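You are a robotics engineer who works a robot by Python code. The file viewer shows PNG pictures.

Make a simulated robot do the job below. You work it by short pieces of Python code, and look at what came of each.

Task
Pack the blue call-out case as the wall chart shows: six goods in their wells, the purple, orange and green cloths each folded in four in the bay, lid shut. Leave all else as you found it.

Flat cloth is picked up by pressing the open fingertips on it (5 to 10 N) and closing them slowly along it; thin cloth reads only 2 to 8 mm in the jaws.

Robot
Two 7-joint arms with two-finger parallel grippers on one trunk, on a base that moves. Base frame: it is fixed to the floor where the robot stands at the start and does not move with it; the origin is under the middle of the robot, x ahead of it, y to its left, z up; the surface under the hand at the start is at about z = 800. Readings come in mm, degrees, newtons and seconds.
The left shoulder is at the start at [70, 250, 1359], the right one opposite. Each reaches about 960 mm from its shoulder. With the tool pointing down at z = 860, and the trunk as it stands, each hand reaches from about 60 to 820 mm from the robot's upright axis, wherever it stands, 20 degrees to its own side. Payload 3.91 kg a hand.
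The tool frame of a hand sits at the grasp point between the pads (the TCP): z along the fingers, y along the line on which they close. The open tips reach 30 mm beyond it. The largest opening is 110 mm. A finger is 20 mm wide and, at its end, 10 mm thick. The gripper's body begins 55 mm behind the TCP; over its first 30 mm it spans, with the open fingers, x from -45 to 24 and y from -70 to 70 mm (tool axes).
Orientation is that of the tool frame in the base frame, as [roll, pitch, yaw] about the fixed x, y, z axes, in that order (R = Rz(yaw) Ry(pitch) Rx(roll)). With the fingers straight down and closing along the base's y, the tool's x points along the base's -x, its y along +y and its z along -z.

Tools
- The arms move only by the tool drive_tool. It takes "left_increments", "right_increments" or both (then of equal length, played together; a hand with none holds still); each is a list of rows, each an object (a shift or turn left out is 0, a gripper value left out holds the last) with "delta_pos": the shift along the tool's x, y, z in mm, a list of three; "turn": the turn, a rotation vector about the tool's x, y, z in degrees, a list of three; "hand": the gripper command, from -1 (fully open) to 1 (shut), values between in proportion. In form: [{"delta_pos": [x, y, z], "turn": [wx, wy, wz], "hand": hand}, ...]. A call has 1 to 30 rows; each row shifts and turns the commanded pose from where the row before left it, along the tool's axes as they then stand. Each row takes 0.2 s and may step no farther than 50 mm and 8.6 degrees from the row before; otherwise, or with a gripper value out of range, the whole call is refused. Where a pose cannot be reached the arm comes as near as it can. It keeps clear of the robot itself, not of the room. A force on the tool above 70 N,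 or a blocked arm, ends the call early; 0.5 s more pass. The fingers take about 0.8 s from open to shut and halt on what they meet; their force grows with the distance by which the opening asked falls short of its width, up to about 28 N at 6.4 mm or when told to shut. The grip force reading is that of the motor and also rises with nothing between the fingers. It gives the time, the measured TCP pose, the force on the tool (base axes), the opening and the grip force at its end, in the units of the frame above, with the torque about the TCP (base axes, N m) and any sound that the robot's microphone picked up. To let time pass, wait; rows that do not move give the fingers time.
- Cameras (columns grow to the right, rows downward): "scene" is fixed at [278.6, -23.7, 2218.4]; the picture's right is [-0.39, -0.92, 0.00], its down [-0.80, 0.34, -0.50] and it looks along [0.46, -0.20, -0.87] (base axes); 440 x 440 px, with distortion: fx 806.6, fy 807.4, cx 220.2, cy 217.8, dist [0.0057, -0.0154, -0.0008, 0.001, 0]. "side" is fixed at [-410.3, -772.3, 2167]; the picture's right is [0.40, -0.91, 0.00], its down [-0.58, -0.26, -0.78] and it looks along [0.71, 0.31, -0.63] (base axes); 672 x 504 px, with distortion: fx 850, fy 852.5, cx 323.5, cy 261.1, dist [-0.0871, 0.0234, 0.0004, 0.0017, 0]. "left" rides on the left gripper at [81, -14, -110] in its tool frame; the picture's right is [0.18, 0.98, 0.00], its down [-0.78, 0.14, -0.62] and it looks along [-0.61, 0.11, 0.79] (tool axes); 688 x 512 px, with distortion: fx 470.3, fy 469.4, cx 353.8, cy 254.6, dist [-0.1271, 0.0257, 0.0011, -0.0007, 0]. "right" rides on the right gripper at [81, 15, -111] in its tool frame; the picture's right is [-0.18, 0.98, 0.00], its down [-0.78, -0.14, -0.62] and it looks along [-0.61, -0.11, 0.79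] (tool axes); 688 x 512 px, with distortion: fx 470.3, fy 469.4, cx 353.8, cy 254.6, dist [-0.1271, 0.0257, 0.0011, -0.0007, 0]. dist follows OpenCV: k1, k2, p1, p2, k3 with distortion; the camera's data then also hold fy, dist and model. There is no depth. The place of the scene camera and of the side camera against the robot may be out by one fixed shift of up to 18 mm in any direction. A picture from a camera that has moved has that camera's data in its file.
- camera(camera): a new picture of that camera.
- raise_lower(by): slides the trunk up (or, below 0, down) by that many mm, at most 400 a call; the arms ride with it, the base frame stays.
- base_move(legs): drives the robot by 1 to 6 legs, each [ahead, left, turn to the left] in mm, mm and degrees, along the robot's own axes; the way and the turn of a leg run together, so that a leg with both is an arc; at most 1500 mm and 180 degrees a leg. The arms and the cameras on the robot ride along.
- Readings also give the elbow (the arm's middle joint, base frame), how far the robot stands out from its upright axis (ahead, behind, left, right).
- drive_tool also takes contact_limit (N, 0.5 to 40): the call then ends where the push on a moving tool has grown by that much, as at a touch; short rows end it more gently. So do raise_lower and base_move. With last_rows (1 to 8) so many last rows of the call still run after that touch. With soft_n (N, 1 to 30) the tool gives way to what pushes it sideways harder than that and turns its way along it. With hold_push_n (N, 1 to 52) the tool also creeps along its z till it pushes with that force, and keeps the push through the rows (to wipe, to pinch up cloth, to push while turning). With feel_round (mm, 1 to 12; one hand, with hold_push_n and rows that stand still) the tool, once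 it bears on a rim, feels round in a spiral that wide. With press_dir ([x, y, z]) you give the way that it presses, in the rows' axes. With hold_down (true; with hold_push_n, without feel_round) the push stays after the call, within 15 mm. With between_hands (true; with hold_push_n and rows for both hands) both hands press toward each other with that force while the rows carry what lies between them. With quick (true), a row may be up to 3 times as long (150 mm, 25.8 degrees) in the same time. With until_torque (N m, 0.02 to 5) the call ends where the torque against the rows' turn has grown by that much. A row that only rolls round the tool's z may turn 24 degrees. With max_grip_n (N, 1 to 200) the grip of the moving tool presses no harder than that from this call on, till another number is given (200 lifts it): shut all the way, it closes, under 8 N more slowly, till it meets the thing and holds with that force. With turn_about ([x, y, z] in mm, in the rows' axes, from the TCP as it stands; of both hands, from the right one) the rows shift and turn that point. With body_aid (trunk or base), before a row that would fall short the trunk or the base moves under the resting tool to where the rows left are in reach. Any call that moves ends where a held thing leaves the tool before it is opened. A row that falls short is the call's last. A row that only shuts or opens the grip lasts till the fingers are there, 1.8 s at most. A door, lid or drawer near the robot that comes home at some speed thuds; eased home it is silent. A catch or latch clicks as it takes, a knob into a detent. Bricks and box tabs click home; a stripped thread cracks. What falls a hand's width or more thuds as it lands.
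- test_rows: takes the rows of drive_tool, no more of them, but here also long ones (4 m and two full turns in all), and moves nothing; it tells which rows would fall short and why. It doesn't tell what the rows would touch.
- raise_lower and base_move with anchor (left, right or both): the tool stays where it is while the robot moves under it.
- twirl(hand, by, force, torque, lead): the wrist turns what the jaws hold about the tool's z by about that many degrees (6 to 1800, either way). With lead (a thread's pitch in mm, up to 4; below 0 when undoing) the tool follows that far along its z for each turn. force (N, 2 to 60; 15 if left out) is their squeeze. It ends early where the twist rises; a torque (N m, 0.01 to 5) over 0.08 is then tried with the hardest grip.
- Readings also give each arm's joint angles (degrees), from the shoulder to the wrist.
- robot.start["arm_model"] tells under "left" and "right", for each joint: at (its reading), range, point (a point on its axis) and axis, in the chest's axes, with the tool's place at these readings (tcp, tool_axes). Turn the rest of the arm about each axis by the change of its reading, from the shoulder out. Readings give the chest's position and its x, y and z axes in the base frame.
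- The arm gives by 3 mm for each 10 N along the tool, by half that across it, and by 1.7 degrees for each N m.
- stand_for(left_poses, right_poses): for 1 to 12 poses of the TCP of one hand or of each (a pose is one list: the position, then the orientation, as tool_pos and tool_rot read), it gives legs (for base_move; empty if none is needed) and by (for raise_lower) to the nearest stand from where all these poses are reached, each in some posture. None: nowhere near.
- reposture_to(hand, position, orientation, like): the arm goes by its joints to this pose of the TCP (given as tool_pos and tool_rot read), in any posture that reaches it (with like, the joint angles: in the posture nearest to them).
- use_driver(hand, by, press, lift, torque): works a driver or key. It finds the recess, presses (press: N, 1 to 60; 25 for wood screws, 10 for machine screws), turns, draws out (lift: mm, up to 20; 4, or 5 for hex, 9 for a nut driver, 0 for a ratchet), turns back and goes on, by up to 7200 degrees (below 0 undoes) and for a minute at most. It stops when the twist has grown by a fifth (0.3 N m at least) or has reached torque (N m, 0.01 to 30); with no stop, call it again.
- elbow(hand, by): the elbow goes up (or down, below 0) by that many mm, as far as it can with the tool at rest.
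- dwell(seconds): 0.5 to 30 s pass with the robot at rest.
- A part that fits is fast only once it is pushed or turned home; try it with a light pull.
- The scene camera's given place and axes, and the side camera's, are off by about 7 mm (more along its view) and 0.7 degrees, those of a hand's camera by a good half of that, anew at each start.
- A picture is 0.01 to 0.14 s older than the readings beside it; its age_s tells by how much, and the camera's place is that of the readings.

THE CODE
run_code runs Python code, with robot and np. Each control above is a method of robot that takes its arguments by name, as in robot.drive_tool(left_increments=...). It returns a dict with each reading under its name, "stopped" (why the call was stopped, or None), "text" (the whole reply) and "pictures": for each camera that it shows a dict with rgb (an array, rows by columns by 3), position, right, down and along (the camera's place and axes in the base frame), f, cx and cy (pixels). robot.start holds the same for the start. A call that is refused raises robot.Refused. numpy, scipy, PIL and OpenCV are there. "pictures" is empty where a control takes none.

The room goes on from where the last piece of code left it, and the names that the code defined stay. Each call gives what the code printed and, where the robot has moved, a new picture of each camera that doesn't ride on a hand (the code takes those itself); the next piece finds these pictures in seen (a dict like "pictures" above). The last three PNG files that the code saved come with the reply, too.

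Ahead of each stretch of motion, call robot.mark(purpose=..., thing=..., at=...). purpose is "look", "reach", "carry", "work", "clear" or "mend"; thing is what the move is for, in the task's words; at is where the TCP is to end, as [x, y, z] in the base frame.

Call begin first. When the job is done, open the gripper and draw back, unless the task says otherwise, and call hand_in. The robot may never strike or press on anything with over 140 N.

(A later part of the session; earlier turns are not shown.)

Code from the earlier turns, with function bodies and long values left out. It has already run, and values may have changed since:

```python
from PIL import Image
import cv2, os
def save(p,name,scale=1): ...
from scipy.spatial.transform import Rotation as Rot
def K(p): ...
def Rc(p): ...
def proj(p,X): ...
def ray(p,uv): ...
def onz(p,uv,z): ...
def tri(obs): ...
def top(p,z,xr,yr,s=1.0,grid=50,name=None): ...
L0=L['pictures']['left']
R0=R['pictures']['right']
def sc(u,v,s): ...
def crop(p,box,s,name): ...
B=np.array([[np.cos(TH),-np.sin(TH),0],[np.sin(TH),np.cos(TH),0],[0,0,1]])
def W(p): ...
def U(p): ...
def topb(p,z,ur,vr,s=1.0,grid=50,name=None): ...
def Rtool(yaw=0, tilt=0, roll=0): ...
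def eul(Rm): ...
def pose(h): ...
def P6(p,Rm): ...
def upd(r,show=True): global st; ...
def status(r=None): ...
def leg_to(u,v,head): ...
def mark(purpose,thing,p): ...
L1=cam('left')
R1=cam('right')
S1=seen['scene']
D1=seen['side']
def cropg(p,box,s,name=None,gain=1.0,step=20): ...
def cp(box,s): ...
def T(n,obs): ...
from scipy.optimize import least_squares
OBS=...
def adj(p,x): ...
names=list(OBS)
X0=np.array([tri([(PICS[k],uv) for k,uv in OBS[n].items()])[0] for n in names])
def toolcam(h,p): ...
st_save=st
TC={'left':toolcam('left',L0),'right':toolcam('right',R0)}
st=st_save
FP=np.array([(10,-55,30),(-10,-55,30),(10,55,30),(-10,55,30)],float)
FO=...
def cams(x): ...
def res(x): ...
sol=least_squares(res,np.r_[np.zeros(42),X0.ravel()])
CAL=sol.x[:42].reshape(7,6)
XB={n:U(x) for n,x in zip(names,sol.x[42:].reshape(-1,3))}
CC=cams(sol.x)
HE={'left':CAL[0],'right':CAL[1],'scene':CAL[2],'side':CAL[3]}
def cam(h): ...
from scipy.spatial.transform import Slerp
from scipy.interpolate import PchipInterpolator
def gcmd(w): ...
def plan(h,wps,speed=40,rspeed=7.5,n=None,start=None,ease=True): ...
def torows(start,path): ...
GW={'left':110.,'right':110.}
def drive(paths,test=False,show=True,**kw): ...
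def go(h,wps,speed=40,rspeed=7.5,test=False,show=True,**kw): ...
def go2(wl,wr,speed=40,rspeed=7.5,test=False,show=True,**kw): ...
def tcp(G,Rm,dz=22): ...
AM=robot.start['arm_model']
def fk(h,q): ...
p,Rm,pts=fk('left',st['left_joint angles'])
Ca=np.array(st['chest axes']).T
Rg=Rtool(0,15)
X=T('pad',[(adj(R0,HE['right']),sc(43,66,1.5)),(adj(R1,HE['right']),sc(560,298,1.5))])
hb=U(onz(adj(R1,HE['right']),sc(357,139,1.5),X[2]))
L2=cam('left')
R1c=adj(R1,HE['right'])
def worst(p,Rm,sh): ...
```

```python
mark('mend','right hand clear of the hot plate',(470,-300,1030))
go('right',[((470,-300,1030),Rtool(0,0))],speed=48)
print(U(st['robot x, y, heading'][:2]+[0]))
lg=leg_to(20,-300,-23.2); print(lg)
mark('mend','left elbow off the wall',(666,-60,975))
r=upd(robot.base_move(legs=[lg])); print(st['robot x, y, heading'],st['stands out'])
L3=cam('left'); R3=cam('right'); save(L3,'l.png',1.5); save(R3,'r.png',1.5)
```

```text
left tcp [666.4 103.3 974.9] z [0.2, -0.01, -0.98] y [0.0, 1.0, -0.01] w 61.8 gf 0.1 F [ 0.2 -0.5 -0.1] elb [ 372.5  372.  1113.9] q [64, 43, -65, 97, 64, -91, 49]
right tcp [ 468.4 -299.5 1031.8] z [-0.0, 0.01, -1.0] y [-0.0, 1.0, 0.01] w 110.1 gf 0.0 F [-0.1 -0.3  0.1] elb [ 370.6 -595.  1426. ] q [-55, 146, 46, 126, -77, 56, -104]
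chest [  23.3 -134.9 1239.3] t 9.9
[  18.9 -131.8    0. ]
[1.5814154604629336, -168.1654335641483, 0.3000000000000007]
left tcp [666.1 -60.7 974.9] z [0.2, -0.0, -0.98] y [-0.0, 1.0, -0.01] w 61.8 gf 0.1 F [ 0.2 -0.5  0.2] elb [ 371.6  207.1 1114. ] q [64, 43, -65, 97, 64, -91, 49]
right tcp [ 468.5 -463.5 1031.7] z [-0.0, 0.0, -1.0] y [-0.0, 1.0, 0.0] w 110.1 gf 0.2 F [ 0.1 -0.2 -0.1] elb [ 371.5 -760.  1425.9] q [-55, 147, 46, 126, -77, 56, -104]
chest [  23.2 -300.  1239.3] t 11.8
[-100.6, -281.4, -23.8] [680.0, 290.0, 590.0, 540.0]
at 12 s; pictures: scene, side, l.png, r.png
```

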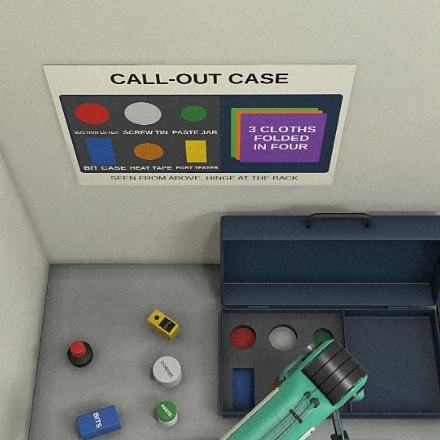

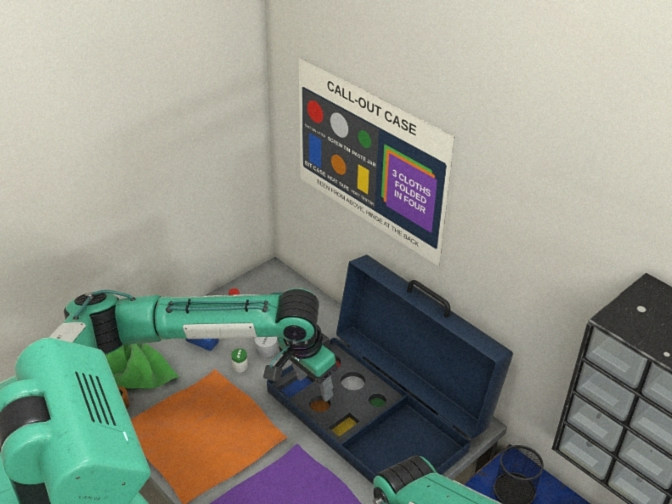

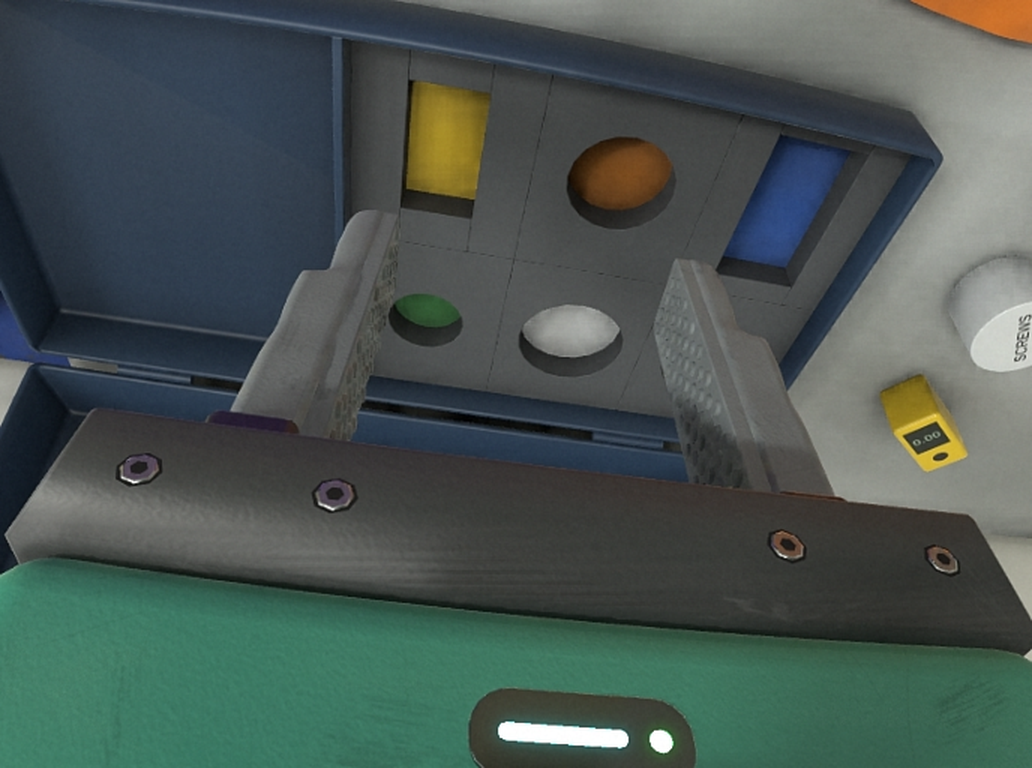

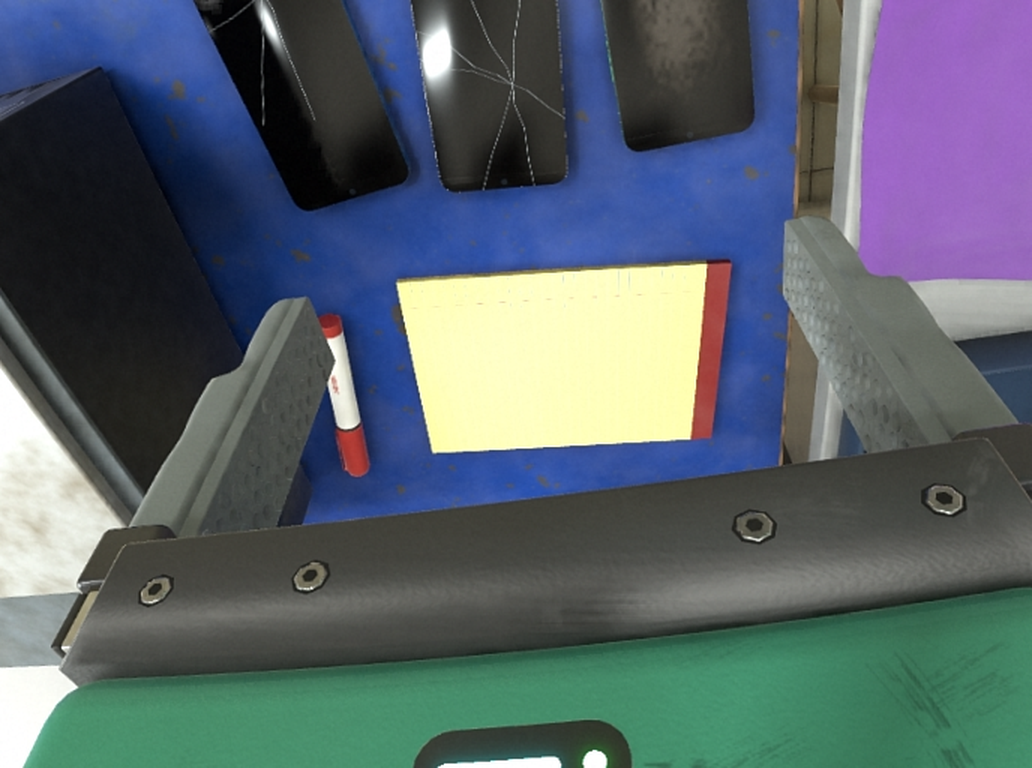

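```python
from scipy.ndimage import map_coordinates, gaussian_filter
from scipy.optimize import minimize
def samp(p,Pb):
    if '_g' not in p: p['_g']=gaussian_filter(p['rgb'].astype(float),(0.6,0.6,0))
    uv=proj(p,np.asarray(Pb)@B.T); ok=(uv[:,0]>1)&(uv[:,0]<p['rgb'].shape[1]-2)&(uv[:,1]>1)&(uv[:,1]<p['rgb'].shape[0]-2)
    return np.stack([map_coordinates(p['_g'][...,k],[uv[:,1],uv[:,0]],order=1,mode='nearest') for k in range(3)],1),ok
def outline(x,shape,z):
    if shape=='c':
        an=np.linspace(0,2*np.pi,72,endpoint=False); nn=np.stack([np.cos(an),np.sin(an),0*an],1)
        return np.array([x[0],x[1],z])+x[2]*nn,nn
    u_,v_,l_,w_,th=x; th=np.radians(th); e1=np.array([np.cos(th),np.sin(th),0]); e2=np.array([-np.sin(th),np.cos(th),0]); c0=np.array([u_,v_,z]); tt=np.linspace(-.42,.42,18)[:,None]
    Pn=np.vstack([c0+e1*l_/2+tt*w_*e2,c0-e1*l_/2+tt*w_*e2,c0+e2*w_/2+tt*l_*e1,c0-e2*w_/2+tt*l_*e1])
    return Pn,np.repeat([e1,-e1,e2,-e2],18,0)
def fit(p,x0,z,shape='c',rng=5,d_=0.8,fix=False,cap=25):
    x0=np.array(x0,float)
    def sc_(x):
        Pn,nn=outline(x,shape,z); A,o1=samp(p,Pn+d_*nn); C_,o2=samp(p,Pn-d_*nn)
        g=np.linalg.norm(A-C_,axis=1); return -np.mean(cap*np.log1p(g/cap)*(o1&o2))
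    best=min(((sc_(x0+np.r_[du,dv,np.zeros(len(x0)-2)]),du,dv) for du in np.arange(-rng,rng+.1,1) for dv in np.arange(-rng,rng+.1,1)))
    x=x0.copy(); x[:2]+=best[1:]
    k=2 if fix else len(x)
    r_=minimize(lambda y:sc_(np.r_[y,x[k:]]),x[:k],method='Nelder-Mead',options={'initial_simplex':np.vstack([x[:k],x[:k]+np.eye(k)*.8]),'xatol':.03})
    return np.r_[r_.x,x[k:]],round(-r_.fun,1)
def overlay(p,items,name,box=None,s_=2,gain=1.3):
    box=box or (0,0,p['rgb'].shape[1],p['rgb'].shape[0]); im=cropg(p,box,s_,None,gain,50)
    for x,z,shape in items:
        Pn,_=outline(x,shape,z)
        for q in proj(p,Pn@B.T): cv2.circle(im,(int(round((q[0]-box[0]+.5)*s_-.5)),int(round((q[1]-box[1]+.5)*s_-.5))),1,(255,0,255),-1)
    if name: Image.fromarray(im).save(name)
    return im
WELL={'red':([815,57,24.5],'c'),'white':([815,-16.5,27],'c'),'green':([815,-90,19],'c'),'orange':([719,-16.5,23.5],'c'),'blue':([719.5,57.3,72,38.5,0],'r'),'yel':([719,-90,58.5,30.6,0],'r')}
for n,(x,sh) in WELL.items():
    print(n,[fit(p,x,818.5,sh) for p in(L2,L3)])
for n,x,z in(('paste',[672,192,16.5],837),('screw',[748,194.5,24],833.5),('lifter',[786,355,12],846)):
    print(n,[fit(p,x,z) for p in(L2,CC['L0'],CC['S'])])
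```

```text
red [(array([821.5,  53.2,  25. ]), np.float64(14.0)), (array([816.7,  52.9,  24.4]), np.float64(7.6))]
white [(array([821.4, -20.4,  26.4]), np.float64(24.9)), (array([821.5, -19.4,  26.4]), np.float64(27.0))]
green [(array([821.2, -94.9,  18.5]), np.float64(27.8)), (array([821.2, -93.6,  18.5]), np.float64(25.9))]
orange [(array([725. , -19.8,  22.5]), np.float64(31.8)), (array([725.1, -18.9,  22.4]), np.float64(27.4))]
blue [(array([715.9,  54.7,  71. ,  39.2,  -0.4]), np.float64(28.3)), (array([716. ,  55.4,  71.3,  39.1,  -0.6]), np.float64(18.9))]
yel [(array([724.6, -94.2,  59.4,  31.6,  -0.3]), np.float64(25.9)), (array([716. , -93.2,  56.7,  31.3,   0.2]), np.float64(27.0))]
paste [(array([673.5, 187.1,  15.8]), np.float64(28.5)), (array([672.3, 191.9,  17.5]), np.float64(27.0)), (array([669.9, 191.6,  16.3]), np.float64(20.1))]
screw [(array([754.4, 192.6,  25.1]), np.float64(26.2)), (array([749. , 194.5,  24.7]), np.float64(36.3)), (array([748.5, 194.6,  24.9]), np.float64(29.3))]
lifter [(array([790.7, 353.7,  12.8]), np.float64(23.2)), (array([785.7, 355.2,  12.6]), np.float64(21.3)), (array([785.6, 355.9,  12.3]), np.float64(20.4))]
at 12 s; pictures: none, as the robot has not moved
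```

```python
def safe(path):
    sh=U(st['chest position'])+np.array([65,252,0])
    ws=[worst(U(p),Rm,sh) for p,Rm,w in path]
    print('max reach',max(w[0] for w in ws),'worst elbow v',max(w[1] for w in ws))
    return max(w[1] for w in ws)<362
def gol(wps,speed=45,rspeed=7.8,**kw):
    p=plan('left',wps,speed,rspeed); assert safe(p); return drive({'left':p},**kw)
def status(r=None,hands=('left','right')):
    if r is not None and r.get('stopped'): print('STOPPED:',r['stopped'])
    for h in SHOW:
        p,Rm=pose(h); Rb=B.T@Rm
        print(h,'tcp',U(p),'G',U(p)+22*Rb[:,2],'z',np.round(Rb[:,2],2).tolist(),'w',st[h+'_gripper_width'],'gf',st[h+'_finger_force'],'F',U(st[h+'_contact_force']),'elb',U(st[h+'_elbow']),'q',np.round(st[h+'_joint angles']).astype(int).tolist(),'chest z',st['chest position'][2])
    if r is not None:
        for ln in r['text'].split('\n'):
            if 'sound' in ln or 'heard' in ln or 'short' in ln: print(ln)
SHOW=['left']
mark('reach','paste jar',tcp((673,187,828),Rg))
gol([(tcp((670,140,925),Rg),Rg,56),(tcp((671,187,872),Rg),Rg,56)])
L4=cam('left')
f=fit(L4,[673,187,16.5],837,rng=7); print(f, fit(L4,[754,192,24.8],833.5,rng=7))
overlay(L4,[(f[0],837,'c')],'l.png',s_=1.5);
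```

```text
max reach 600 worst elbow v 300
left tcp [664.2 187.6 894. ] G [669.9 187.5 872.7] z [0.26, -0.01, -0.97] w 55.7 gf 0.0 F [ 0.5 -0.6 -0.2] elb [ 259.8  295.2 1125.1] q [53, 62, -61, 85, 69, -70, 21] chest z 1239.2
(array([674.2, 189.2,  16.3]), np.float64(26.9)) (array([756.5, 192.4,  25. ]), np.float64(39.6))
at 14 s; pictures: scene, side, l.png
```

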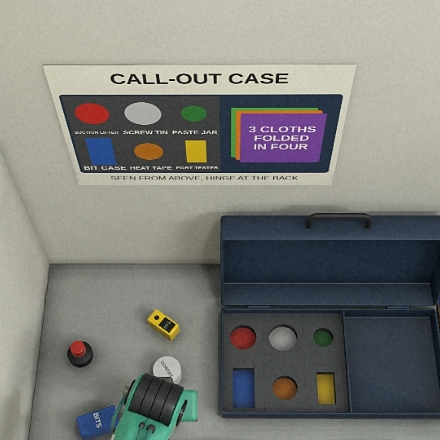

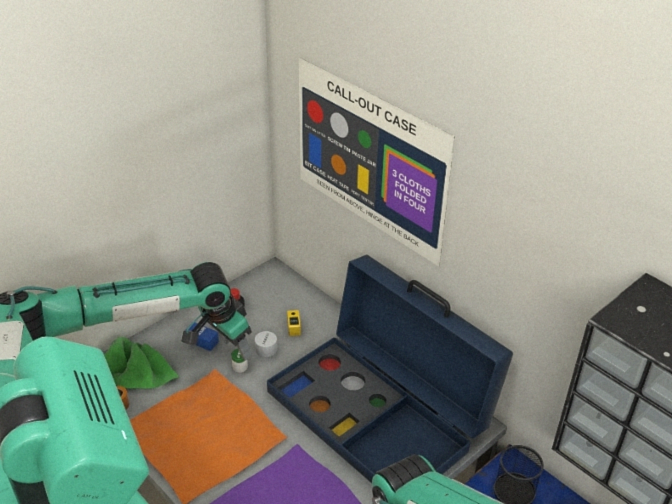

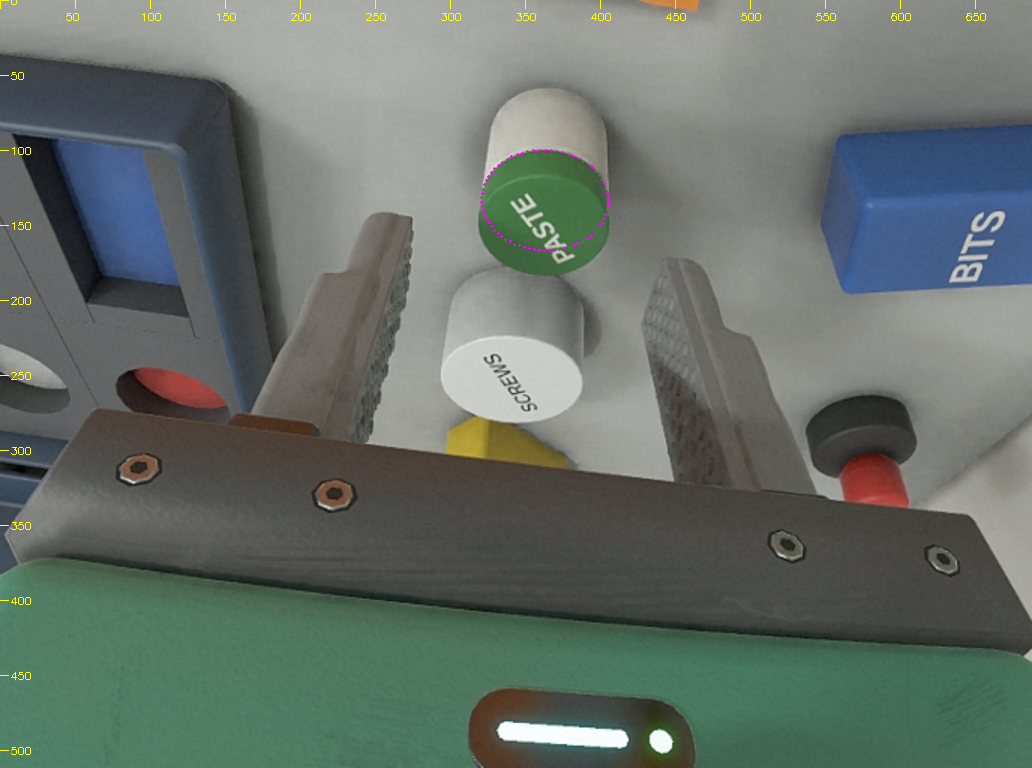

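```python
print('foot near',U(onz(L4,sc(550,88,1.5),800)),'L2',U(onz(L2,sc(760,39,1.5),800)))
T('top',[(L4,sc(543,224,1.5)),(L2,sc(780,129,1.5))])
for z in(838,841,844): print(z,U(onz(L4,sc(543,174,1.5),z)),U(onz(L4,sc(543,275,1.5),z)),U(onz(L4,sc(478,224,1.5),z)),U(onz(L4,sc(609,224,1.5),z)))
print('screw foot near',U(onz(L2,sc(700,188,1.5),800)))
T('bits NR top',[(L4,sc(844,188,1.5)),(L2,sc(990,108,1.5))]);T('bits NR bot',[(L4,sc(840,135,1.5)),(L2,sc(964,79,1.5))]);T('bits FR top',[(L4,sc(845,293,1.5)),(L2,sc(974,195,1.5))]);
```

```text
foot near [662.7 187.5 800. ] L2 [661.6 185.1 800. ]
top [675.5 189.2 843.4] [0.3, 0.3]
838 [664.5 187.1 838. ] [698.6 193.4 838. ] [683.8 173.2 838. ] [676.6 207.  838. ]
841 [662.4 186.8 841. ] [695.7 193.  841. ] [681.2 173.2 841. ] [674.2 206.3 841. ]
844 [660.2 186.6 844. ] [692.8 192.6 844. ] [678.6 173.2 844. ] [671.8 205.5 844. ]
screw foot near [731.2 185.  800. ]
bits NR top [650.3 259.9 840.9] [0.3, 0.3]
bits NR bot [656.3 271.2 803.2] [1.0, 1.0]
bits FR top [687.2 280.9 836.3] [0.5, 0.5]
at 14 s; pictures: none, as the robot has not moved
```

```python
def grip(h,w=0,n=1,**kw):
    r=upd(robot.drive_tool(**{h+'_increments':[{'hand':gcmd(w)}]*n},**kw)); GW[h]=w; return r
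gol([(tcp((676.3,189.4,850),Rg),Rg),(tcp((676.3,189.4,833),Rg),Rg,50)],speed=18)
grip('left',0,max_grip_n=15)
L5=cam('left'); save(L5,'l.png',1.5); print(fit(L5,[676.3,189.4,16.3],843.4,rng=2))
```

```text
max reach 617 worst elbow v 299
left tcp [670.4 189.2 853.6] G [676.1 189.2 832.4] z [0.26, -0.0, -0.97] w 50.6 gf 0.1 F [ 0.4 -0.6  0.1] elb [ 265.8  286.  1108. ] q [50, 60, -62, 81, 67, -66, 20] chest z 1239.2
left tcp [671.  189.2 854.1] G [676.7 189.3 832.8] z [0.26, 0.0, -0.97] w 33.0 gf 13.4 F [ 0.4 -0.8 -0.2] elb [ 267.1  285.3 1107.9] q [50, 60, -62, 81, 67, -66, 20] chest z 1239.2
(array([676.9, 189.1,  16.8]), np.float64(26.6))
at 17 s; pictures: scene, side, l.png
```

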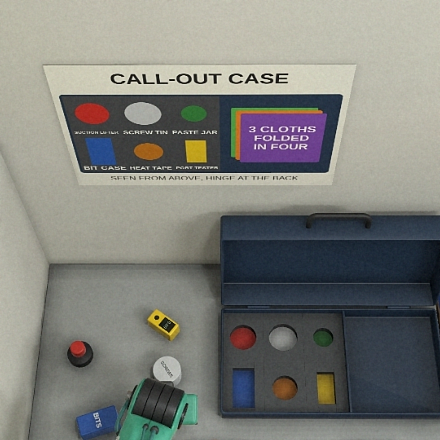

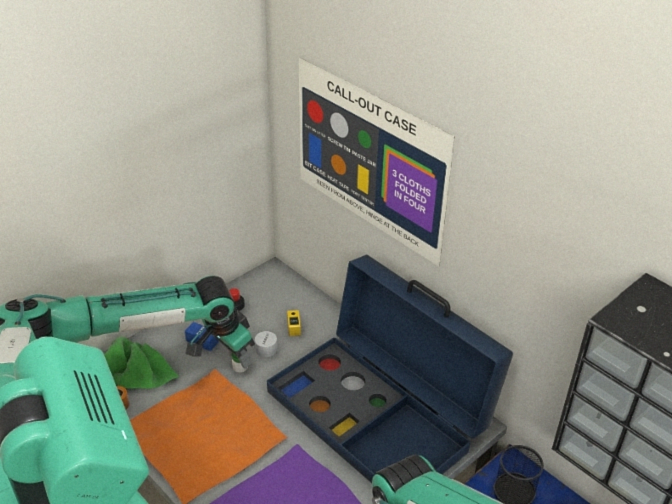

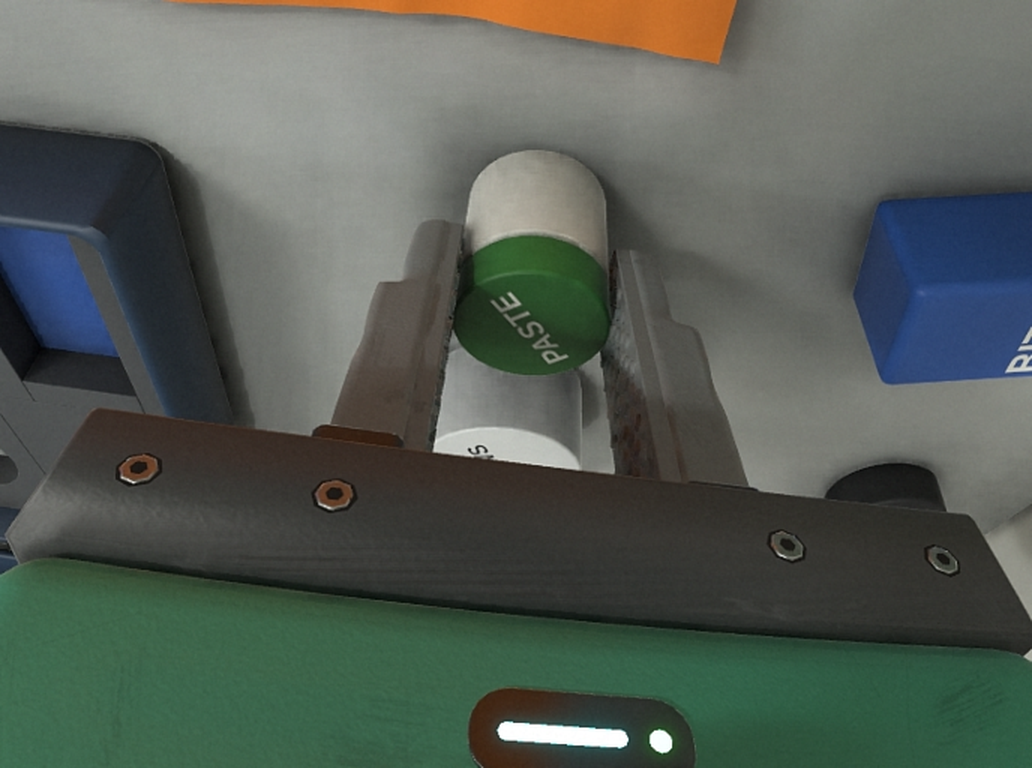

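```python
CASE={'red':([48.15,74.1,24.8],'c'),'white':([48.15,0,26.5],'c'),'green':([48.15,-74.1,18.5],'c'),'orange':([-48.15,0,22.5],'c'),'blue':([-48.15,74.1,72,39,0],'r'),'yel':([-48.15,-74.1,59,31,0],'r')}
def caseitems(x,which=None):
    th=np.radians(x[3]); Rm=np.array([[np.cos(th),-np.sin(th)],[np.sin(th),np.cos(th)]]); o={}
    for n,(g,sh) in CASE.items():
        if which and n not in which: continue
        g=np.array(g,float); g[:2]=Rm@g[:2]+x[:2]
        if sh=='r': g[4]+=x[3]
        o[n]=(g,x[2],sh)
    return o
def fitcase(p,x0,which=None,d_=.7,cap=15):
    def sc_(x):
        o=[outline(g,sh,z) for g,z,sh in caseitems(x,which).values()]; Pn=np.vstack([i[0] for i in o]); nn=np.vstack([i[1] for i in o])
        A,o1=samp(p,Pn+d_*nn); C_,o2=samp(p,Pn-d_*nn); uv=proj(p,Pn@B.T); vis=uv[:,1]<262+uv[:,0]*.125
        return -np.mean(cap*np.log1p(np.linalg.norm(A-C_,axis=1)/cap)*(o1&o2&vis))
    x0=np.array(x0,float)
    c_=sorted((sc_(x0+[du,dv,dz,0]),du,dv,dz) for du in range(-8,9,1) for dv in range(-6,7,2) for dz in(-4,-2,0,2,4))[:4]
    rs=[minimize(sc_,x0+[du,dv,dz,0],method='Nelder-Mead',options={'initial_simplex':np.vstack([x0+[du,dv,dz,0],x0+[du,dv,dz,0]+np.diag([.8,.8,.8,.3])]),'xatol':.03}) for _,du,dv,dz in c_]
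    r_=min(rs,key=lambda r:r.fun); return r_.x,round(-r_.fun,1)
print(fitcase(L2,[770,-19,821,0]),fitcase(L3,[770,-19,821,0]))
mark('carry','paste jar',tcp((818,-93,838),Rg))
gol([(tcp((680,175,885),Rg),Rg),(tcp((770,0,900),Rg),Rg),(tcp((818,-93,875),Rg),Rg)],speed=42)
L6=cam('left'); cx,s_=fitcase(L6,[770,-19,821,0]); it=caseitems(cx); print(cx,s_,it['green'])
overlay(L6,it.values(),'l.png',s_=1.7);
```

```text
(array([772.5, -19.8, 819.3,  -0.3]), np.float64(18.6)) (array([772.9, -19.3, 819. ,  -0.3]), np.float64(17.5))
max reach 695 worst elbow v 297
left tcp [813.  -92.7 896.6] G [818.8 -92.7 875.4] z [0.26, 0.0, -0.96] w 33.0 gf 13.3 F [ 0.1 -0.6 -0.7] elb [ 435.8   90.  1094. ] q [66, 24, -67, 60, 56, -77, 33] chest z 1239.7
[772.4 -19.9 819.6  -0.1] 7.7 (array([820.5, -94.1,  18.5]), np.float64(819.6286923158024), 'c')
at 20 s; pictures: scene, side, l.png
```

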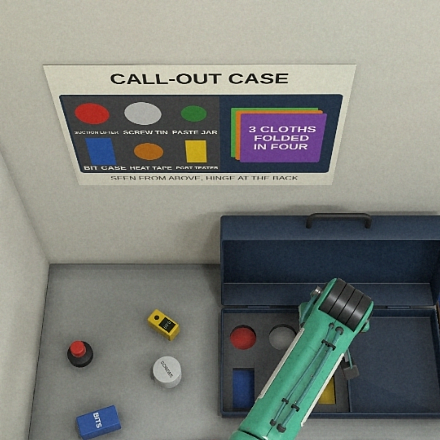

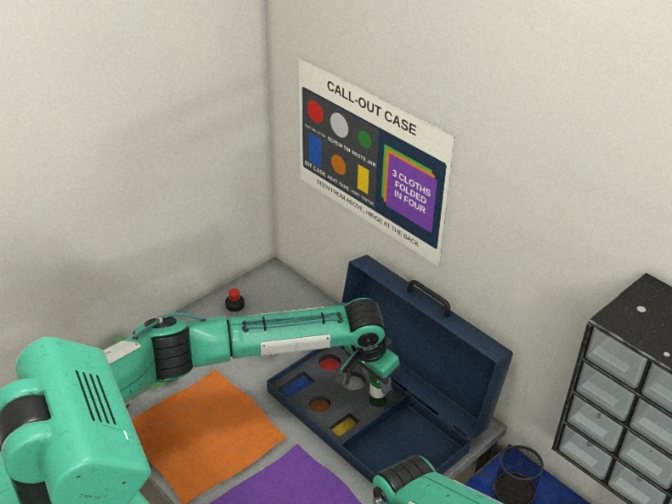

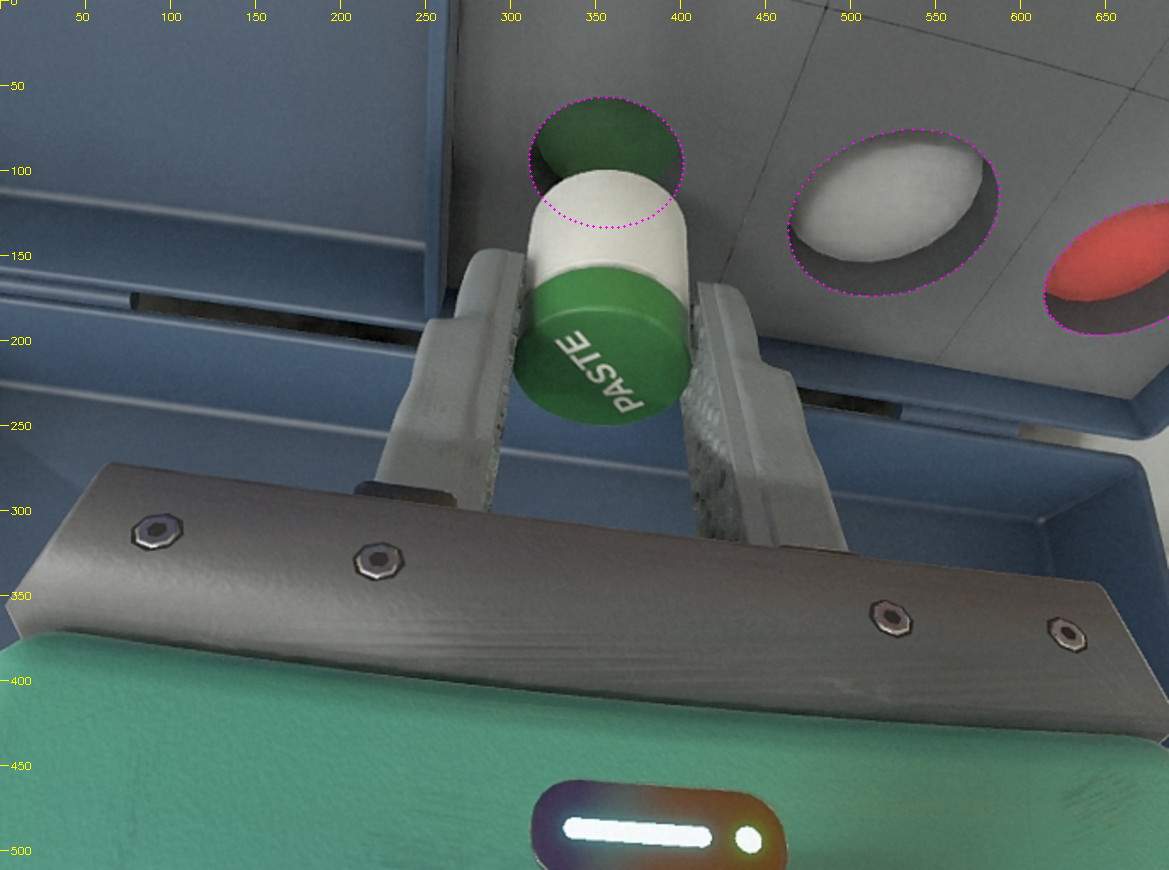

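```python
def Gnow(h='left',dz=22):
    p,Rm=pose(h); return U(p+Rm[:,2]*dz)
def lower(uv,zG,Rm,h='left',lim=4):
    g=Gnow(h); mid=(uv[0],uv[1],g[2]-12)
    return go(h,[(tcp(mid,Rm),Rm),(tcp((uv[0],uv[1],zG),Rm),Rm)],speed=7,contact_limit=lim)
r=lower((820.3,-94),832,Rg)
save(cam('left'),'l.png',1.5)
```

```text
STOPPED: stopped in row 9 (left hand): the force on the tool changed by as much as was asked; the commanded pose now lies on the row's line, as far along as the tool got
left tcp [814.  -94.4 858.2] G [819.8 -94.3 837. ] z [0.27, 0.0, -0.96] w 33.0 gf 12.9 F [ 0.8 -0.6  0.1] elb [ 434.7   79.8 1080.8] q [64, 22, -68, 56, 55, -72, 33] chest z 1240.2
at 23 s; pictures: scene, side, l.png
```

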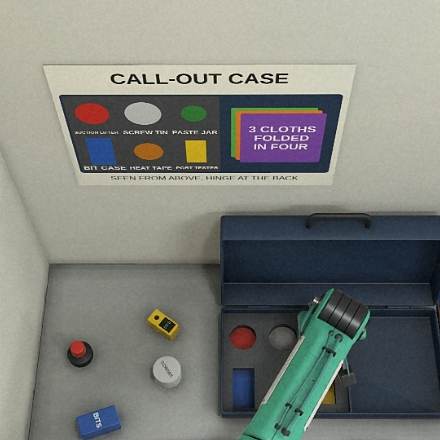

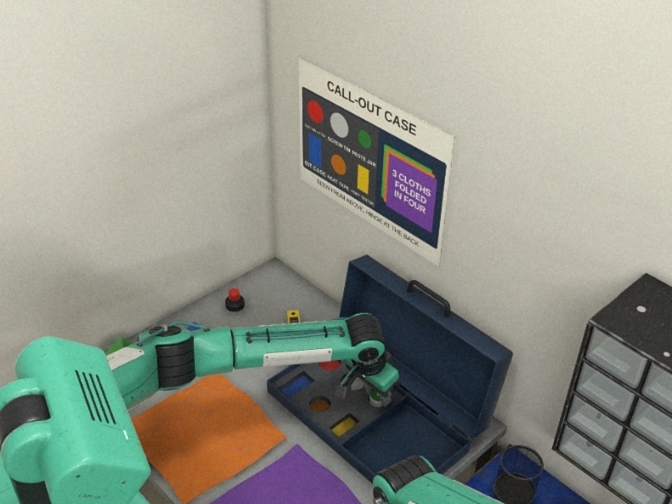

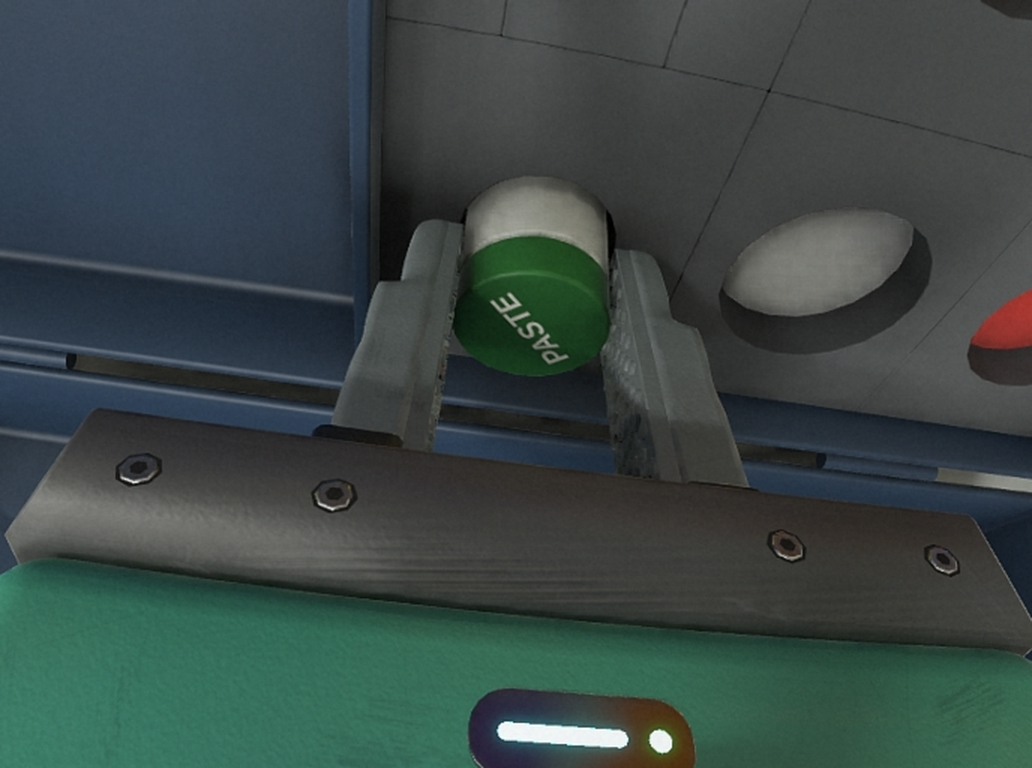

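```python
def release(w,h='left'):
    return grip(h,w)
mark('clear','paste jar',tcp((815,-94,885),Rg))
release(42)
mark('reach','screw tin',tcp((754,192,872),Rg))
g=Gnow()
gol([(tcp((g[0]-2,g[1],878),Rg),Rg,42),(tcp((775,50,900),Rg),Rg,72),(tcp((752,192,872),Rg),Rg,72)])
L7=cam('left')
for z in(833,836,839): print(z,fit(L7,[754,192,24.8],z,rng=5))
f=fit(L7,[754,192,24.8],836); overlay(L7,[(f[0],836,'c')],'l.png',s_=1.5);
```

```text
left tcp [814.5 -94.5 857.8] G [820.1 -94.4 836.5] z [0.26, 0.0, -0.97] w 41.9 gf 0.0 F [ 0.1 -0.8  0. ] elb [ 435.5   77.7 1081.9] q [64, 22, -68, 56, 56, -73, 32] chest z 1240.3
max reach 700 worst elbow v 254
left tcp [744.9 192.7 892.4] G [750.8 192.7 871.2] z [0.27, -0.0, -0.96] w 72.0 gf 0.1 F [ 0.3 -0.6  0.1] elb [ 326.   247.4 1111.1] q [59, 51, -61, 66, 68, -71, 12] chest z 1240.8
833 (array([756.2, 192.4,  25.2]), np.float64(30.7))
836 (array([753.8, 192.1,  24.7]), np.float64(30.8))
839 (array([751.5, 191.8,  24.2]), np.float64(30.8))
at 26 s; pictures: scene, side, l.png
```

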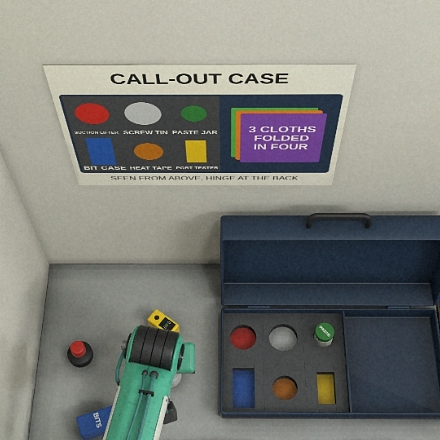

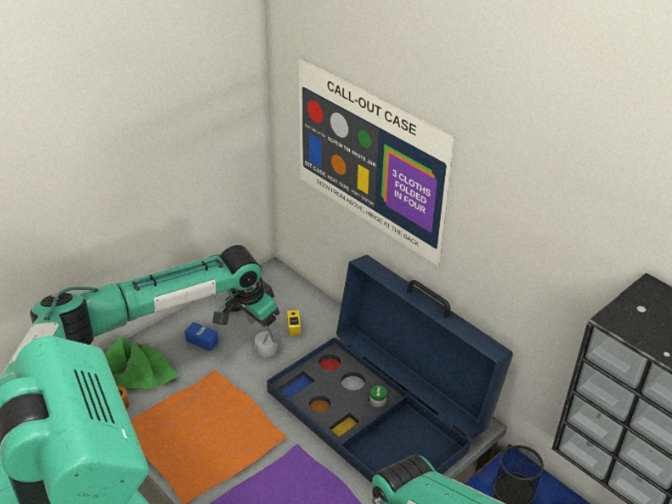

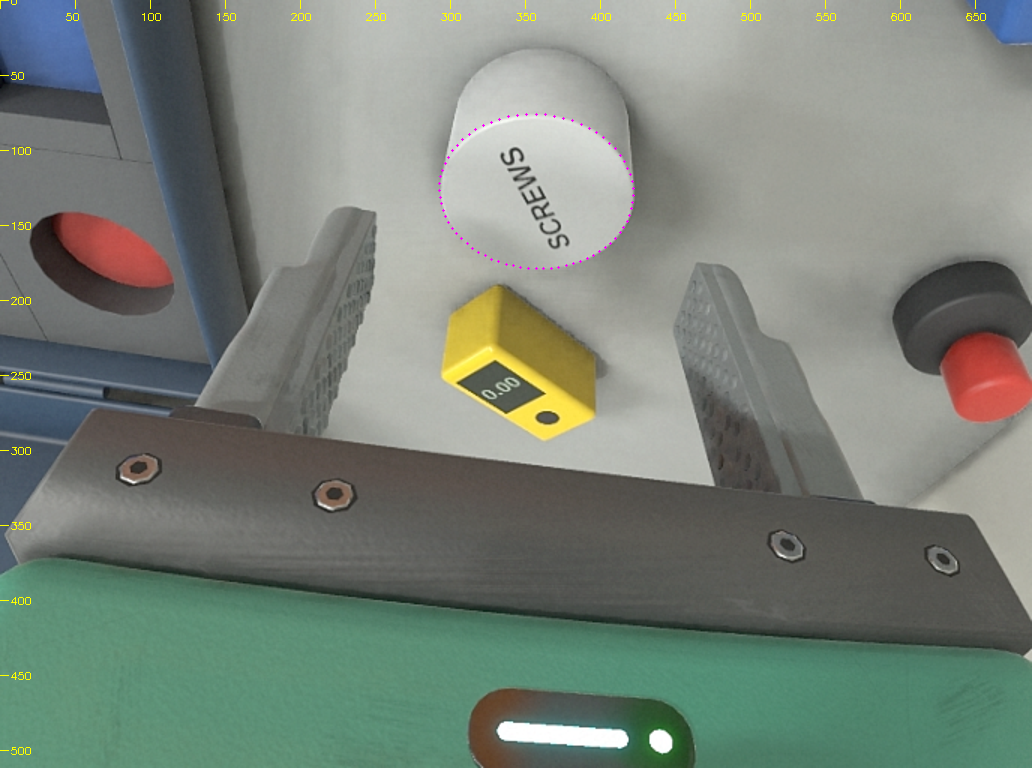

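```python
gol([(tcp((753.3,192,850),Rg),Rg),(tcp((753.3,192,829.5),Rg),Rg,66)],speed=18,show=False)
grip('left',0,max_grip_n=20)
Lg=cam('left'); gG=Gnow(); r_=st['left_gripper_width']/2
for z in(834,836,838): print(z,fit(Lg,[753.5,192,24.6],z,rng=2))
save(Lg,'a.png',1.5)
assert 44<st['left_gripper_width']<52
mark('carry','screw tin',tcp((820.5,-20,834),Rg))
gol([(tcp((756,180,880),Rg),Rg),(tcp((795,60,892),Rg),Rg),(tcp((819.5,-19.5,872),Rg),Rg)],speed=40)
L8=cam('left'); cx,s_=fitcase(L8,[772,-20,819.5,0],['red','white','green']); it=caseitems(cx); print(cx,s_,it['white'])
g=Gnow(); zt=836+g[2]-gG[2]; f=fit(L8,[g[0],g[1],24.6],zt,rng=2); print('tin',f,g)
overlay(L8,list(it.values())+[(f[0],zt,'c')],'l.png',s_=1.7);
```

```text
max reach 687 worst elbow v 253
left tcp [748.3 192.1 850.6] G [753.9 192.2 829.3] z [0.25, 0.0, -0.97] w 48.6 gf 19.0 F [ 0.  -0.3  0.2] elb [ 332.8  233.9 1095. ] q [57, 48, -61, 61, 67, -68, 10] chest z 1240.8
834 (array([755.7, 192.1,  24.9]), np.float64(23.0))
836 (array([753.6, 191.8,  24.5]), np.float64(23.0))
838 (array([751.4, 191.5,  24. ]), np.float64(23.1))
max reach 696 worst elbow v 251
left tcp [813.7 -20.1 894.4] G [819.4 -20.1 873.1] z [0.26, 0.0, -0.97] w 48.6 gf 18.5 F [ 0.4 -0.7 -0.9] elb [ 421.   127.1 1098. ] q [65, 29, -66, 60, 59, -75, 27] chest z 1239.6
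[774.2 -19.6 818.6   0.1] 14.1 (array([822.3, -19.5,  26.5]), np.float64(818.553369367626), 'c')
tin (array([818.8, -20.4,  24.6]), np.float64(28.4)) [819.4 -20.1 873.1]
at 31 s; pictures: scene, side, a.png, l.png
```

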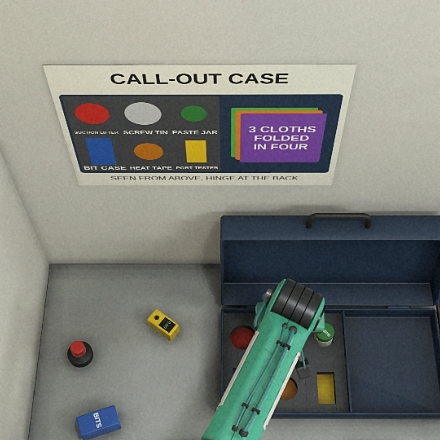

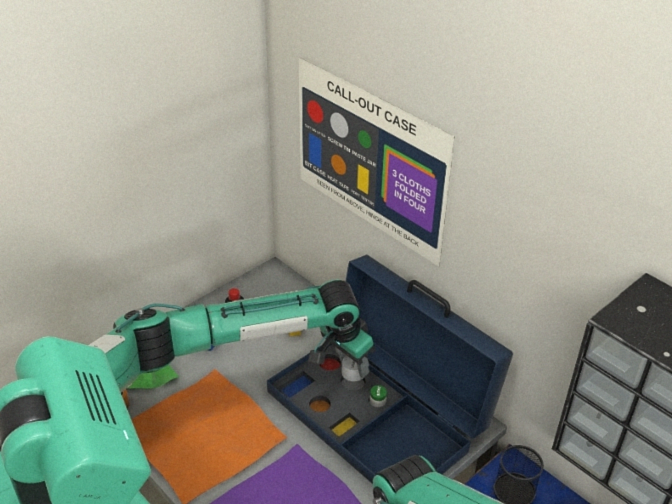

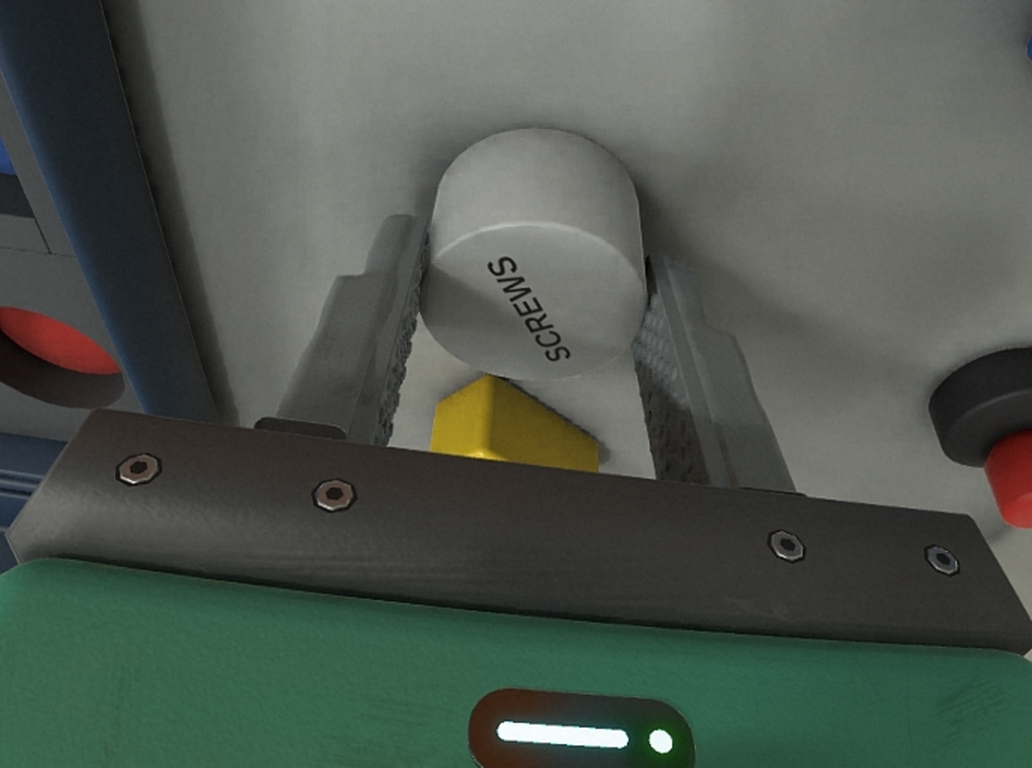

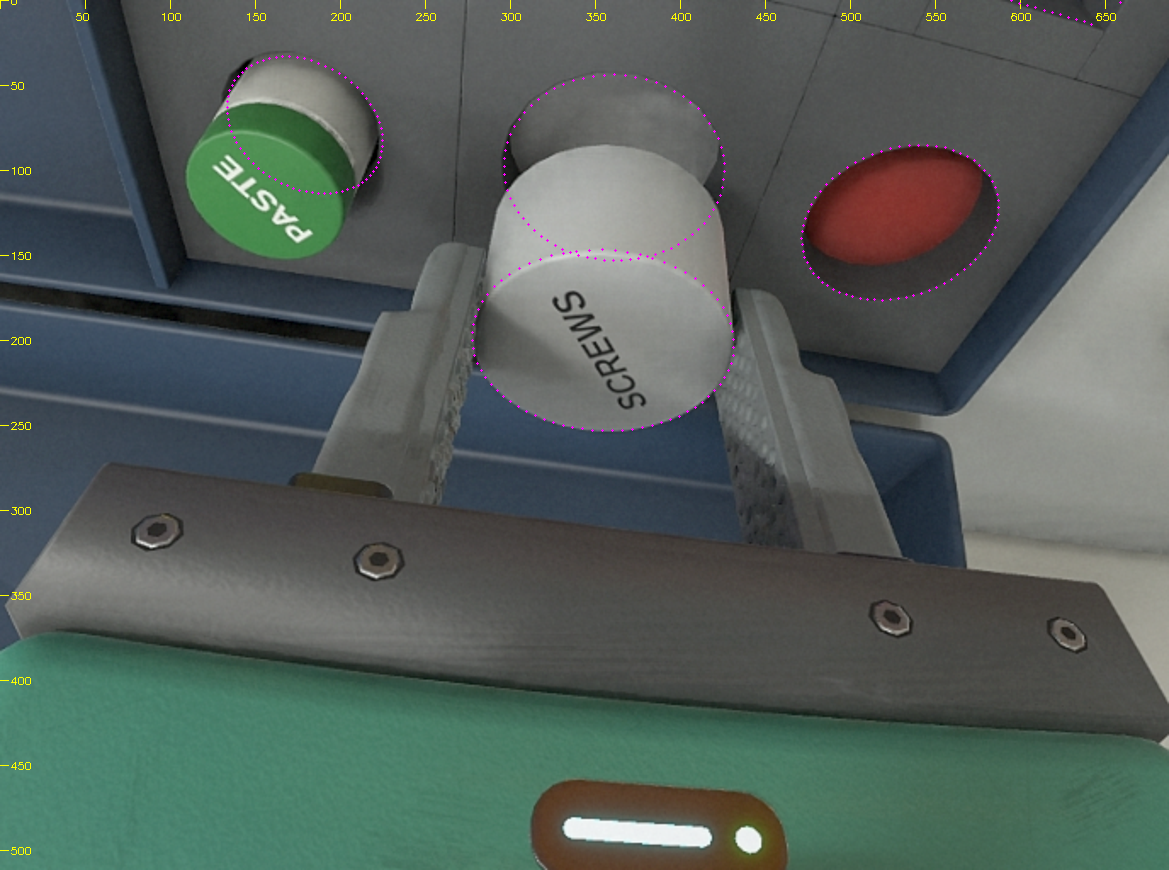

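```python
r=lower((822,-19.4),829.5,Rg)
save(cam('left'),'l.png',1.2)
# tester and lifter from the earlier pictures
print(fit(L7,[843,202,54,26,54],834,'r'),fit(CC['S'],[839,204,54,26,54],832,'r'))
for z in(846,849): print(z,fit(L7,[790,353,12.6],z))
```

```text
STOPPED: stopped in row 7 (left hand): the force on the tool changed by as much as was asked; the commanded pose now lies on the row's line, as far along as the tool got
left tcp [817.1 -19.5 869.7] G [822.7 -19.5 848.4] z [0.26, -0.0, -0.97] w 48.6 gf 18.6 F [ 0.  -0.9 -0.8] elb [ 420.3  118.1 1088.2] q [64, 28, -66, 56, 58, -73, 26] chest z 1239.5
(array([842.5, 202.7,  54.8,  25.9,  52.7]), np.float64(36.1)) (array([838.2, 205.6,  54.2,  24.1,  52.9]), np.float64(25.9))
846 (array([792.3, 353.7,  12.8]), np.float64(20.3))
849 (array([788.9, 349.8,  12.6]), np.float64(20.5))
at 33 s; pictures: scene, side, l.png
```

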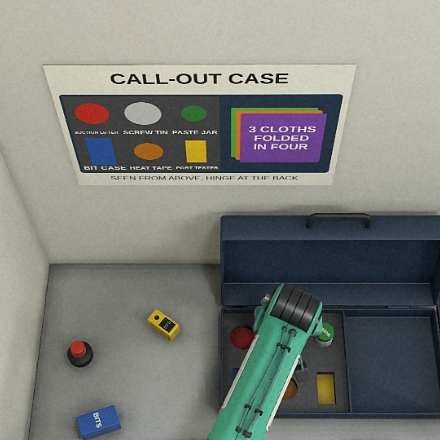

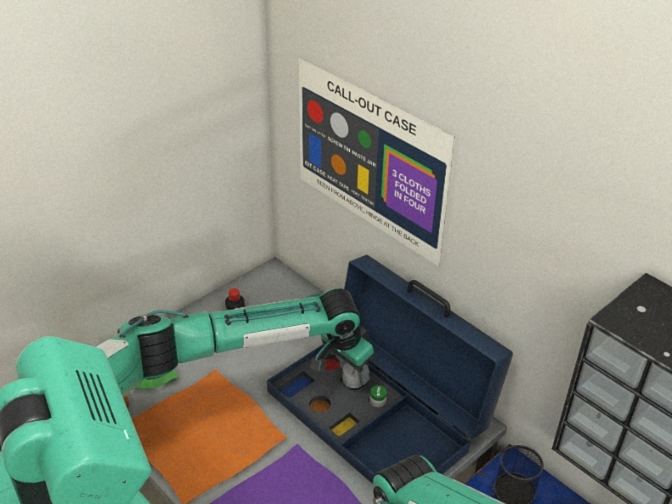

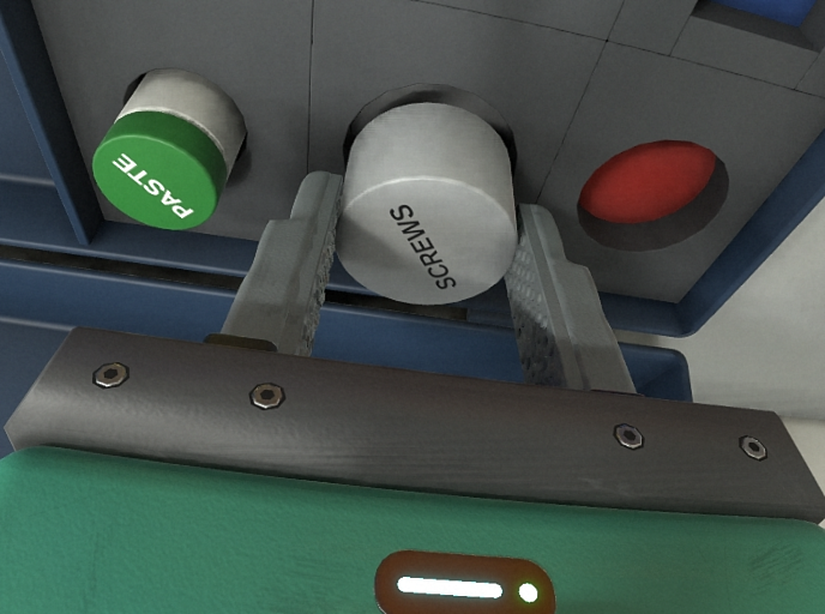

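```python
L9=cam('left')
print('well near',U(onz(L9,sc(428,84,1.2),819.5)),'tin near',[U(onz(L9,sc(428,102,1.2),z)) for z in(820,822)])
cx,s_=fitcase(L9,[772,-20,819.5,0],['red','white']); print(cx,caseitems(cx)['white'])
g=Gnow(); zt=836+g[2]-gG[2]; f=fit(L9,[g[0],g[1],24.6],zt,rng=2); print('tin',f,g)
overlay(L9,list(caseitems(cx).values())+[(f[0],zt,'c'),(f[0],zt-34,'c')],'l.png',box=(230,40,480,270),s_=4);
```

```text
well near [795.5 -24.9 819.5] tin near [array([800.7, -23.9, 820. ]), array([799.5, -24.1, 822. ])]
[777.3 -18.4 816.1   1. ] (array([825.4, -17.6,  26.5]), np.float64(816.0826206320072), 'c')
tin (array([822.3, -19.6,  24.8]), np.float64(33.2)) [822.7 -19.5 848.4]
at 33 s; pictures: l.png
```

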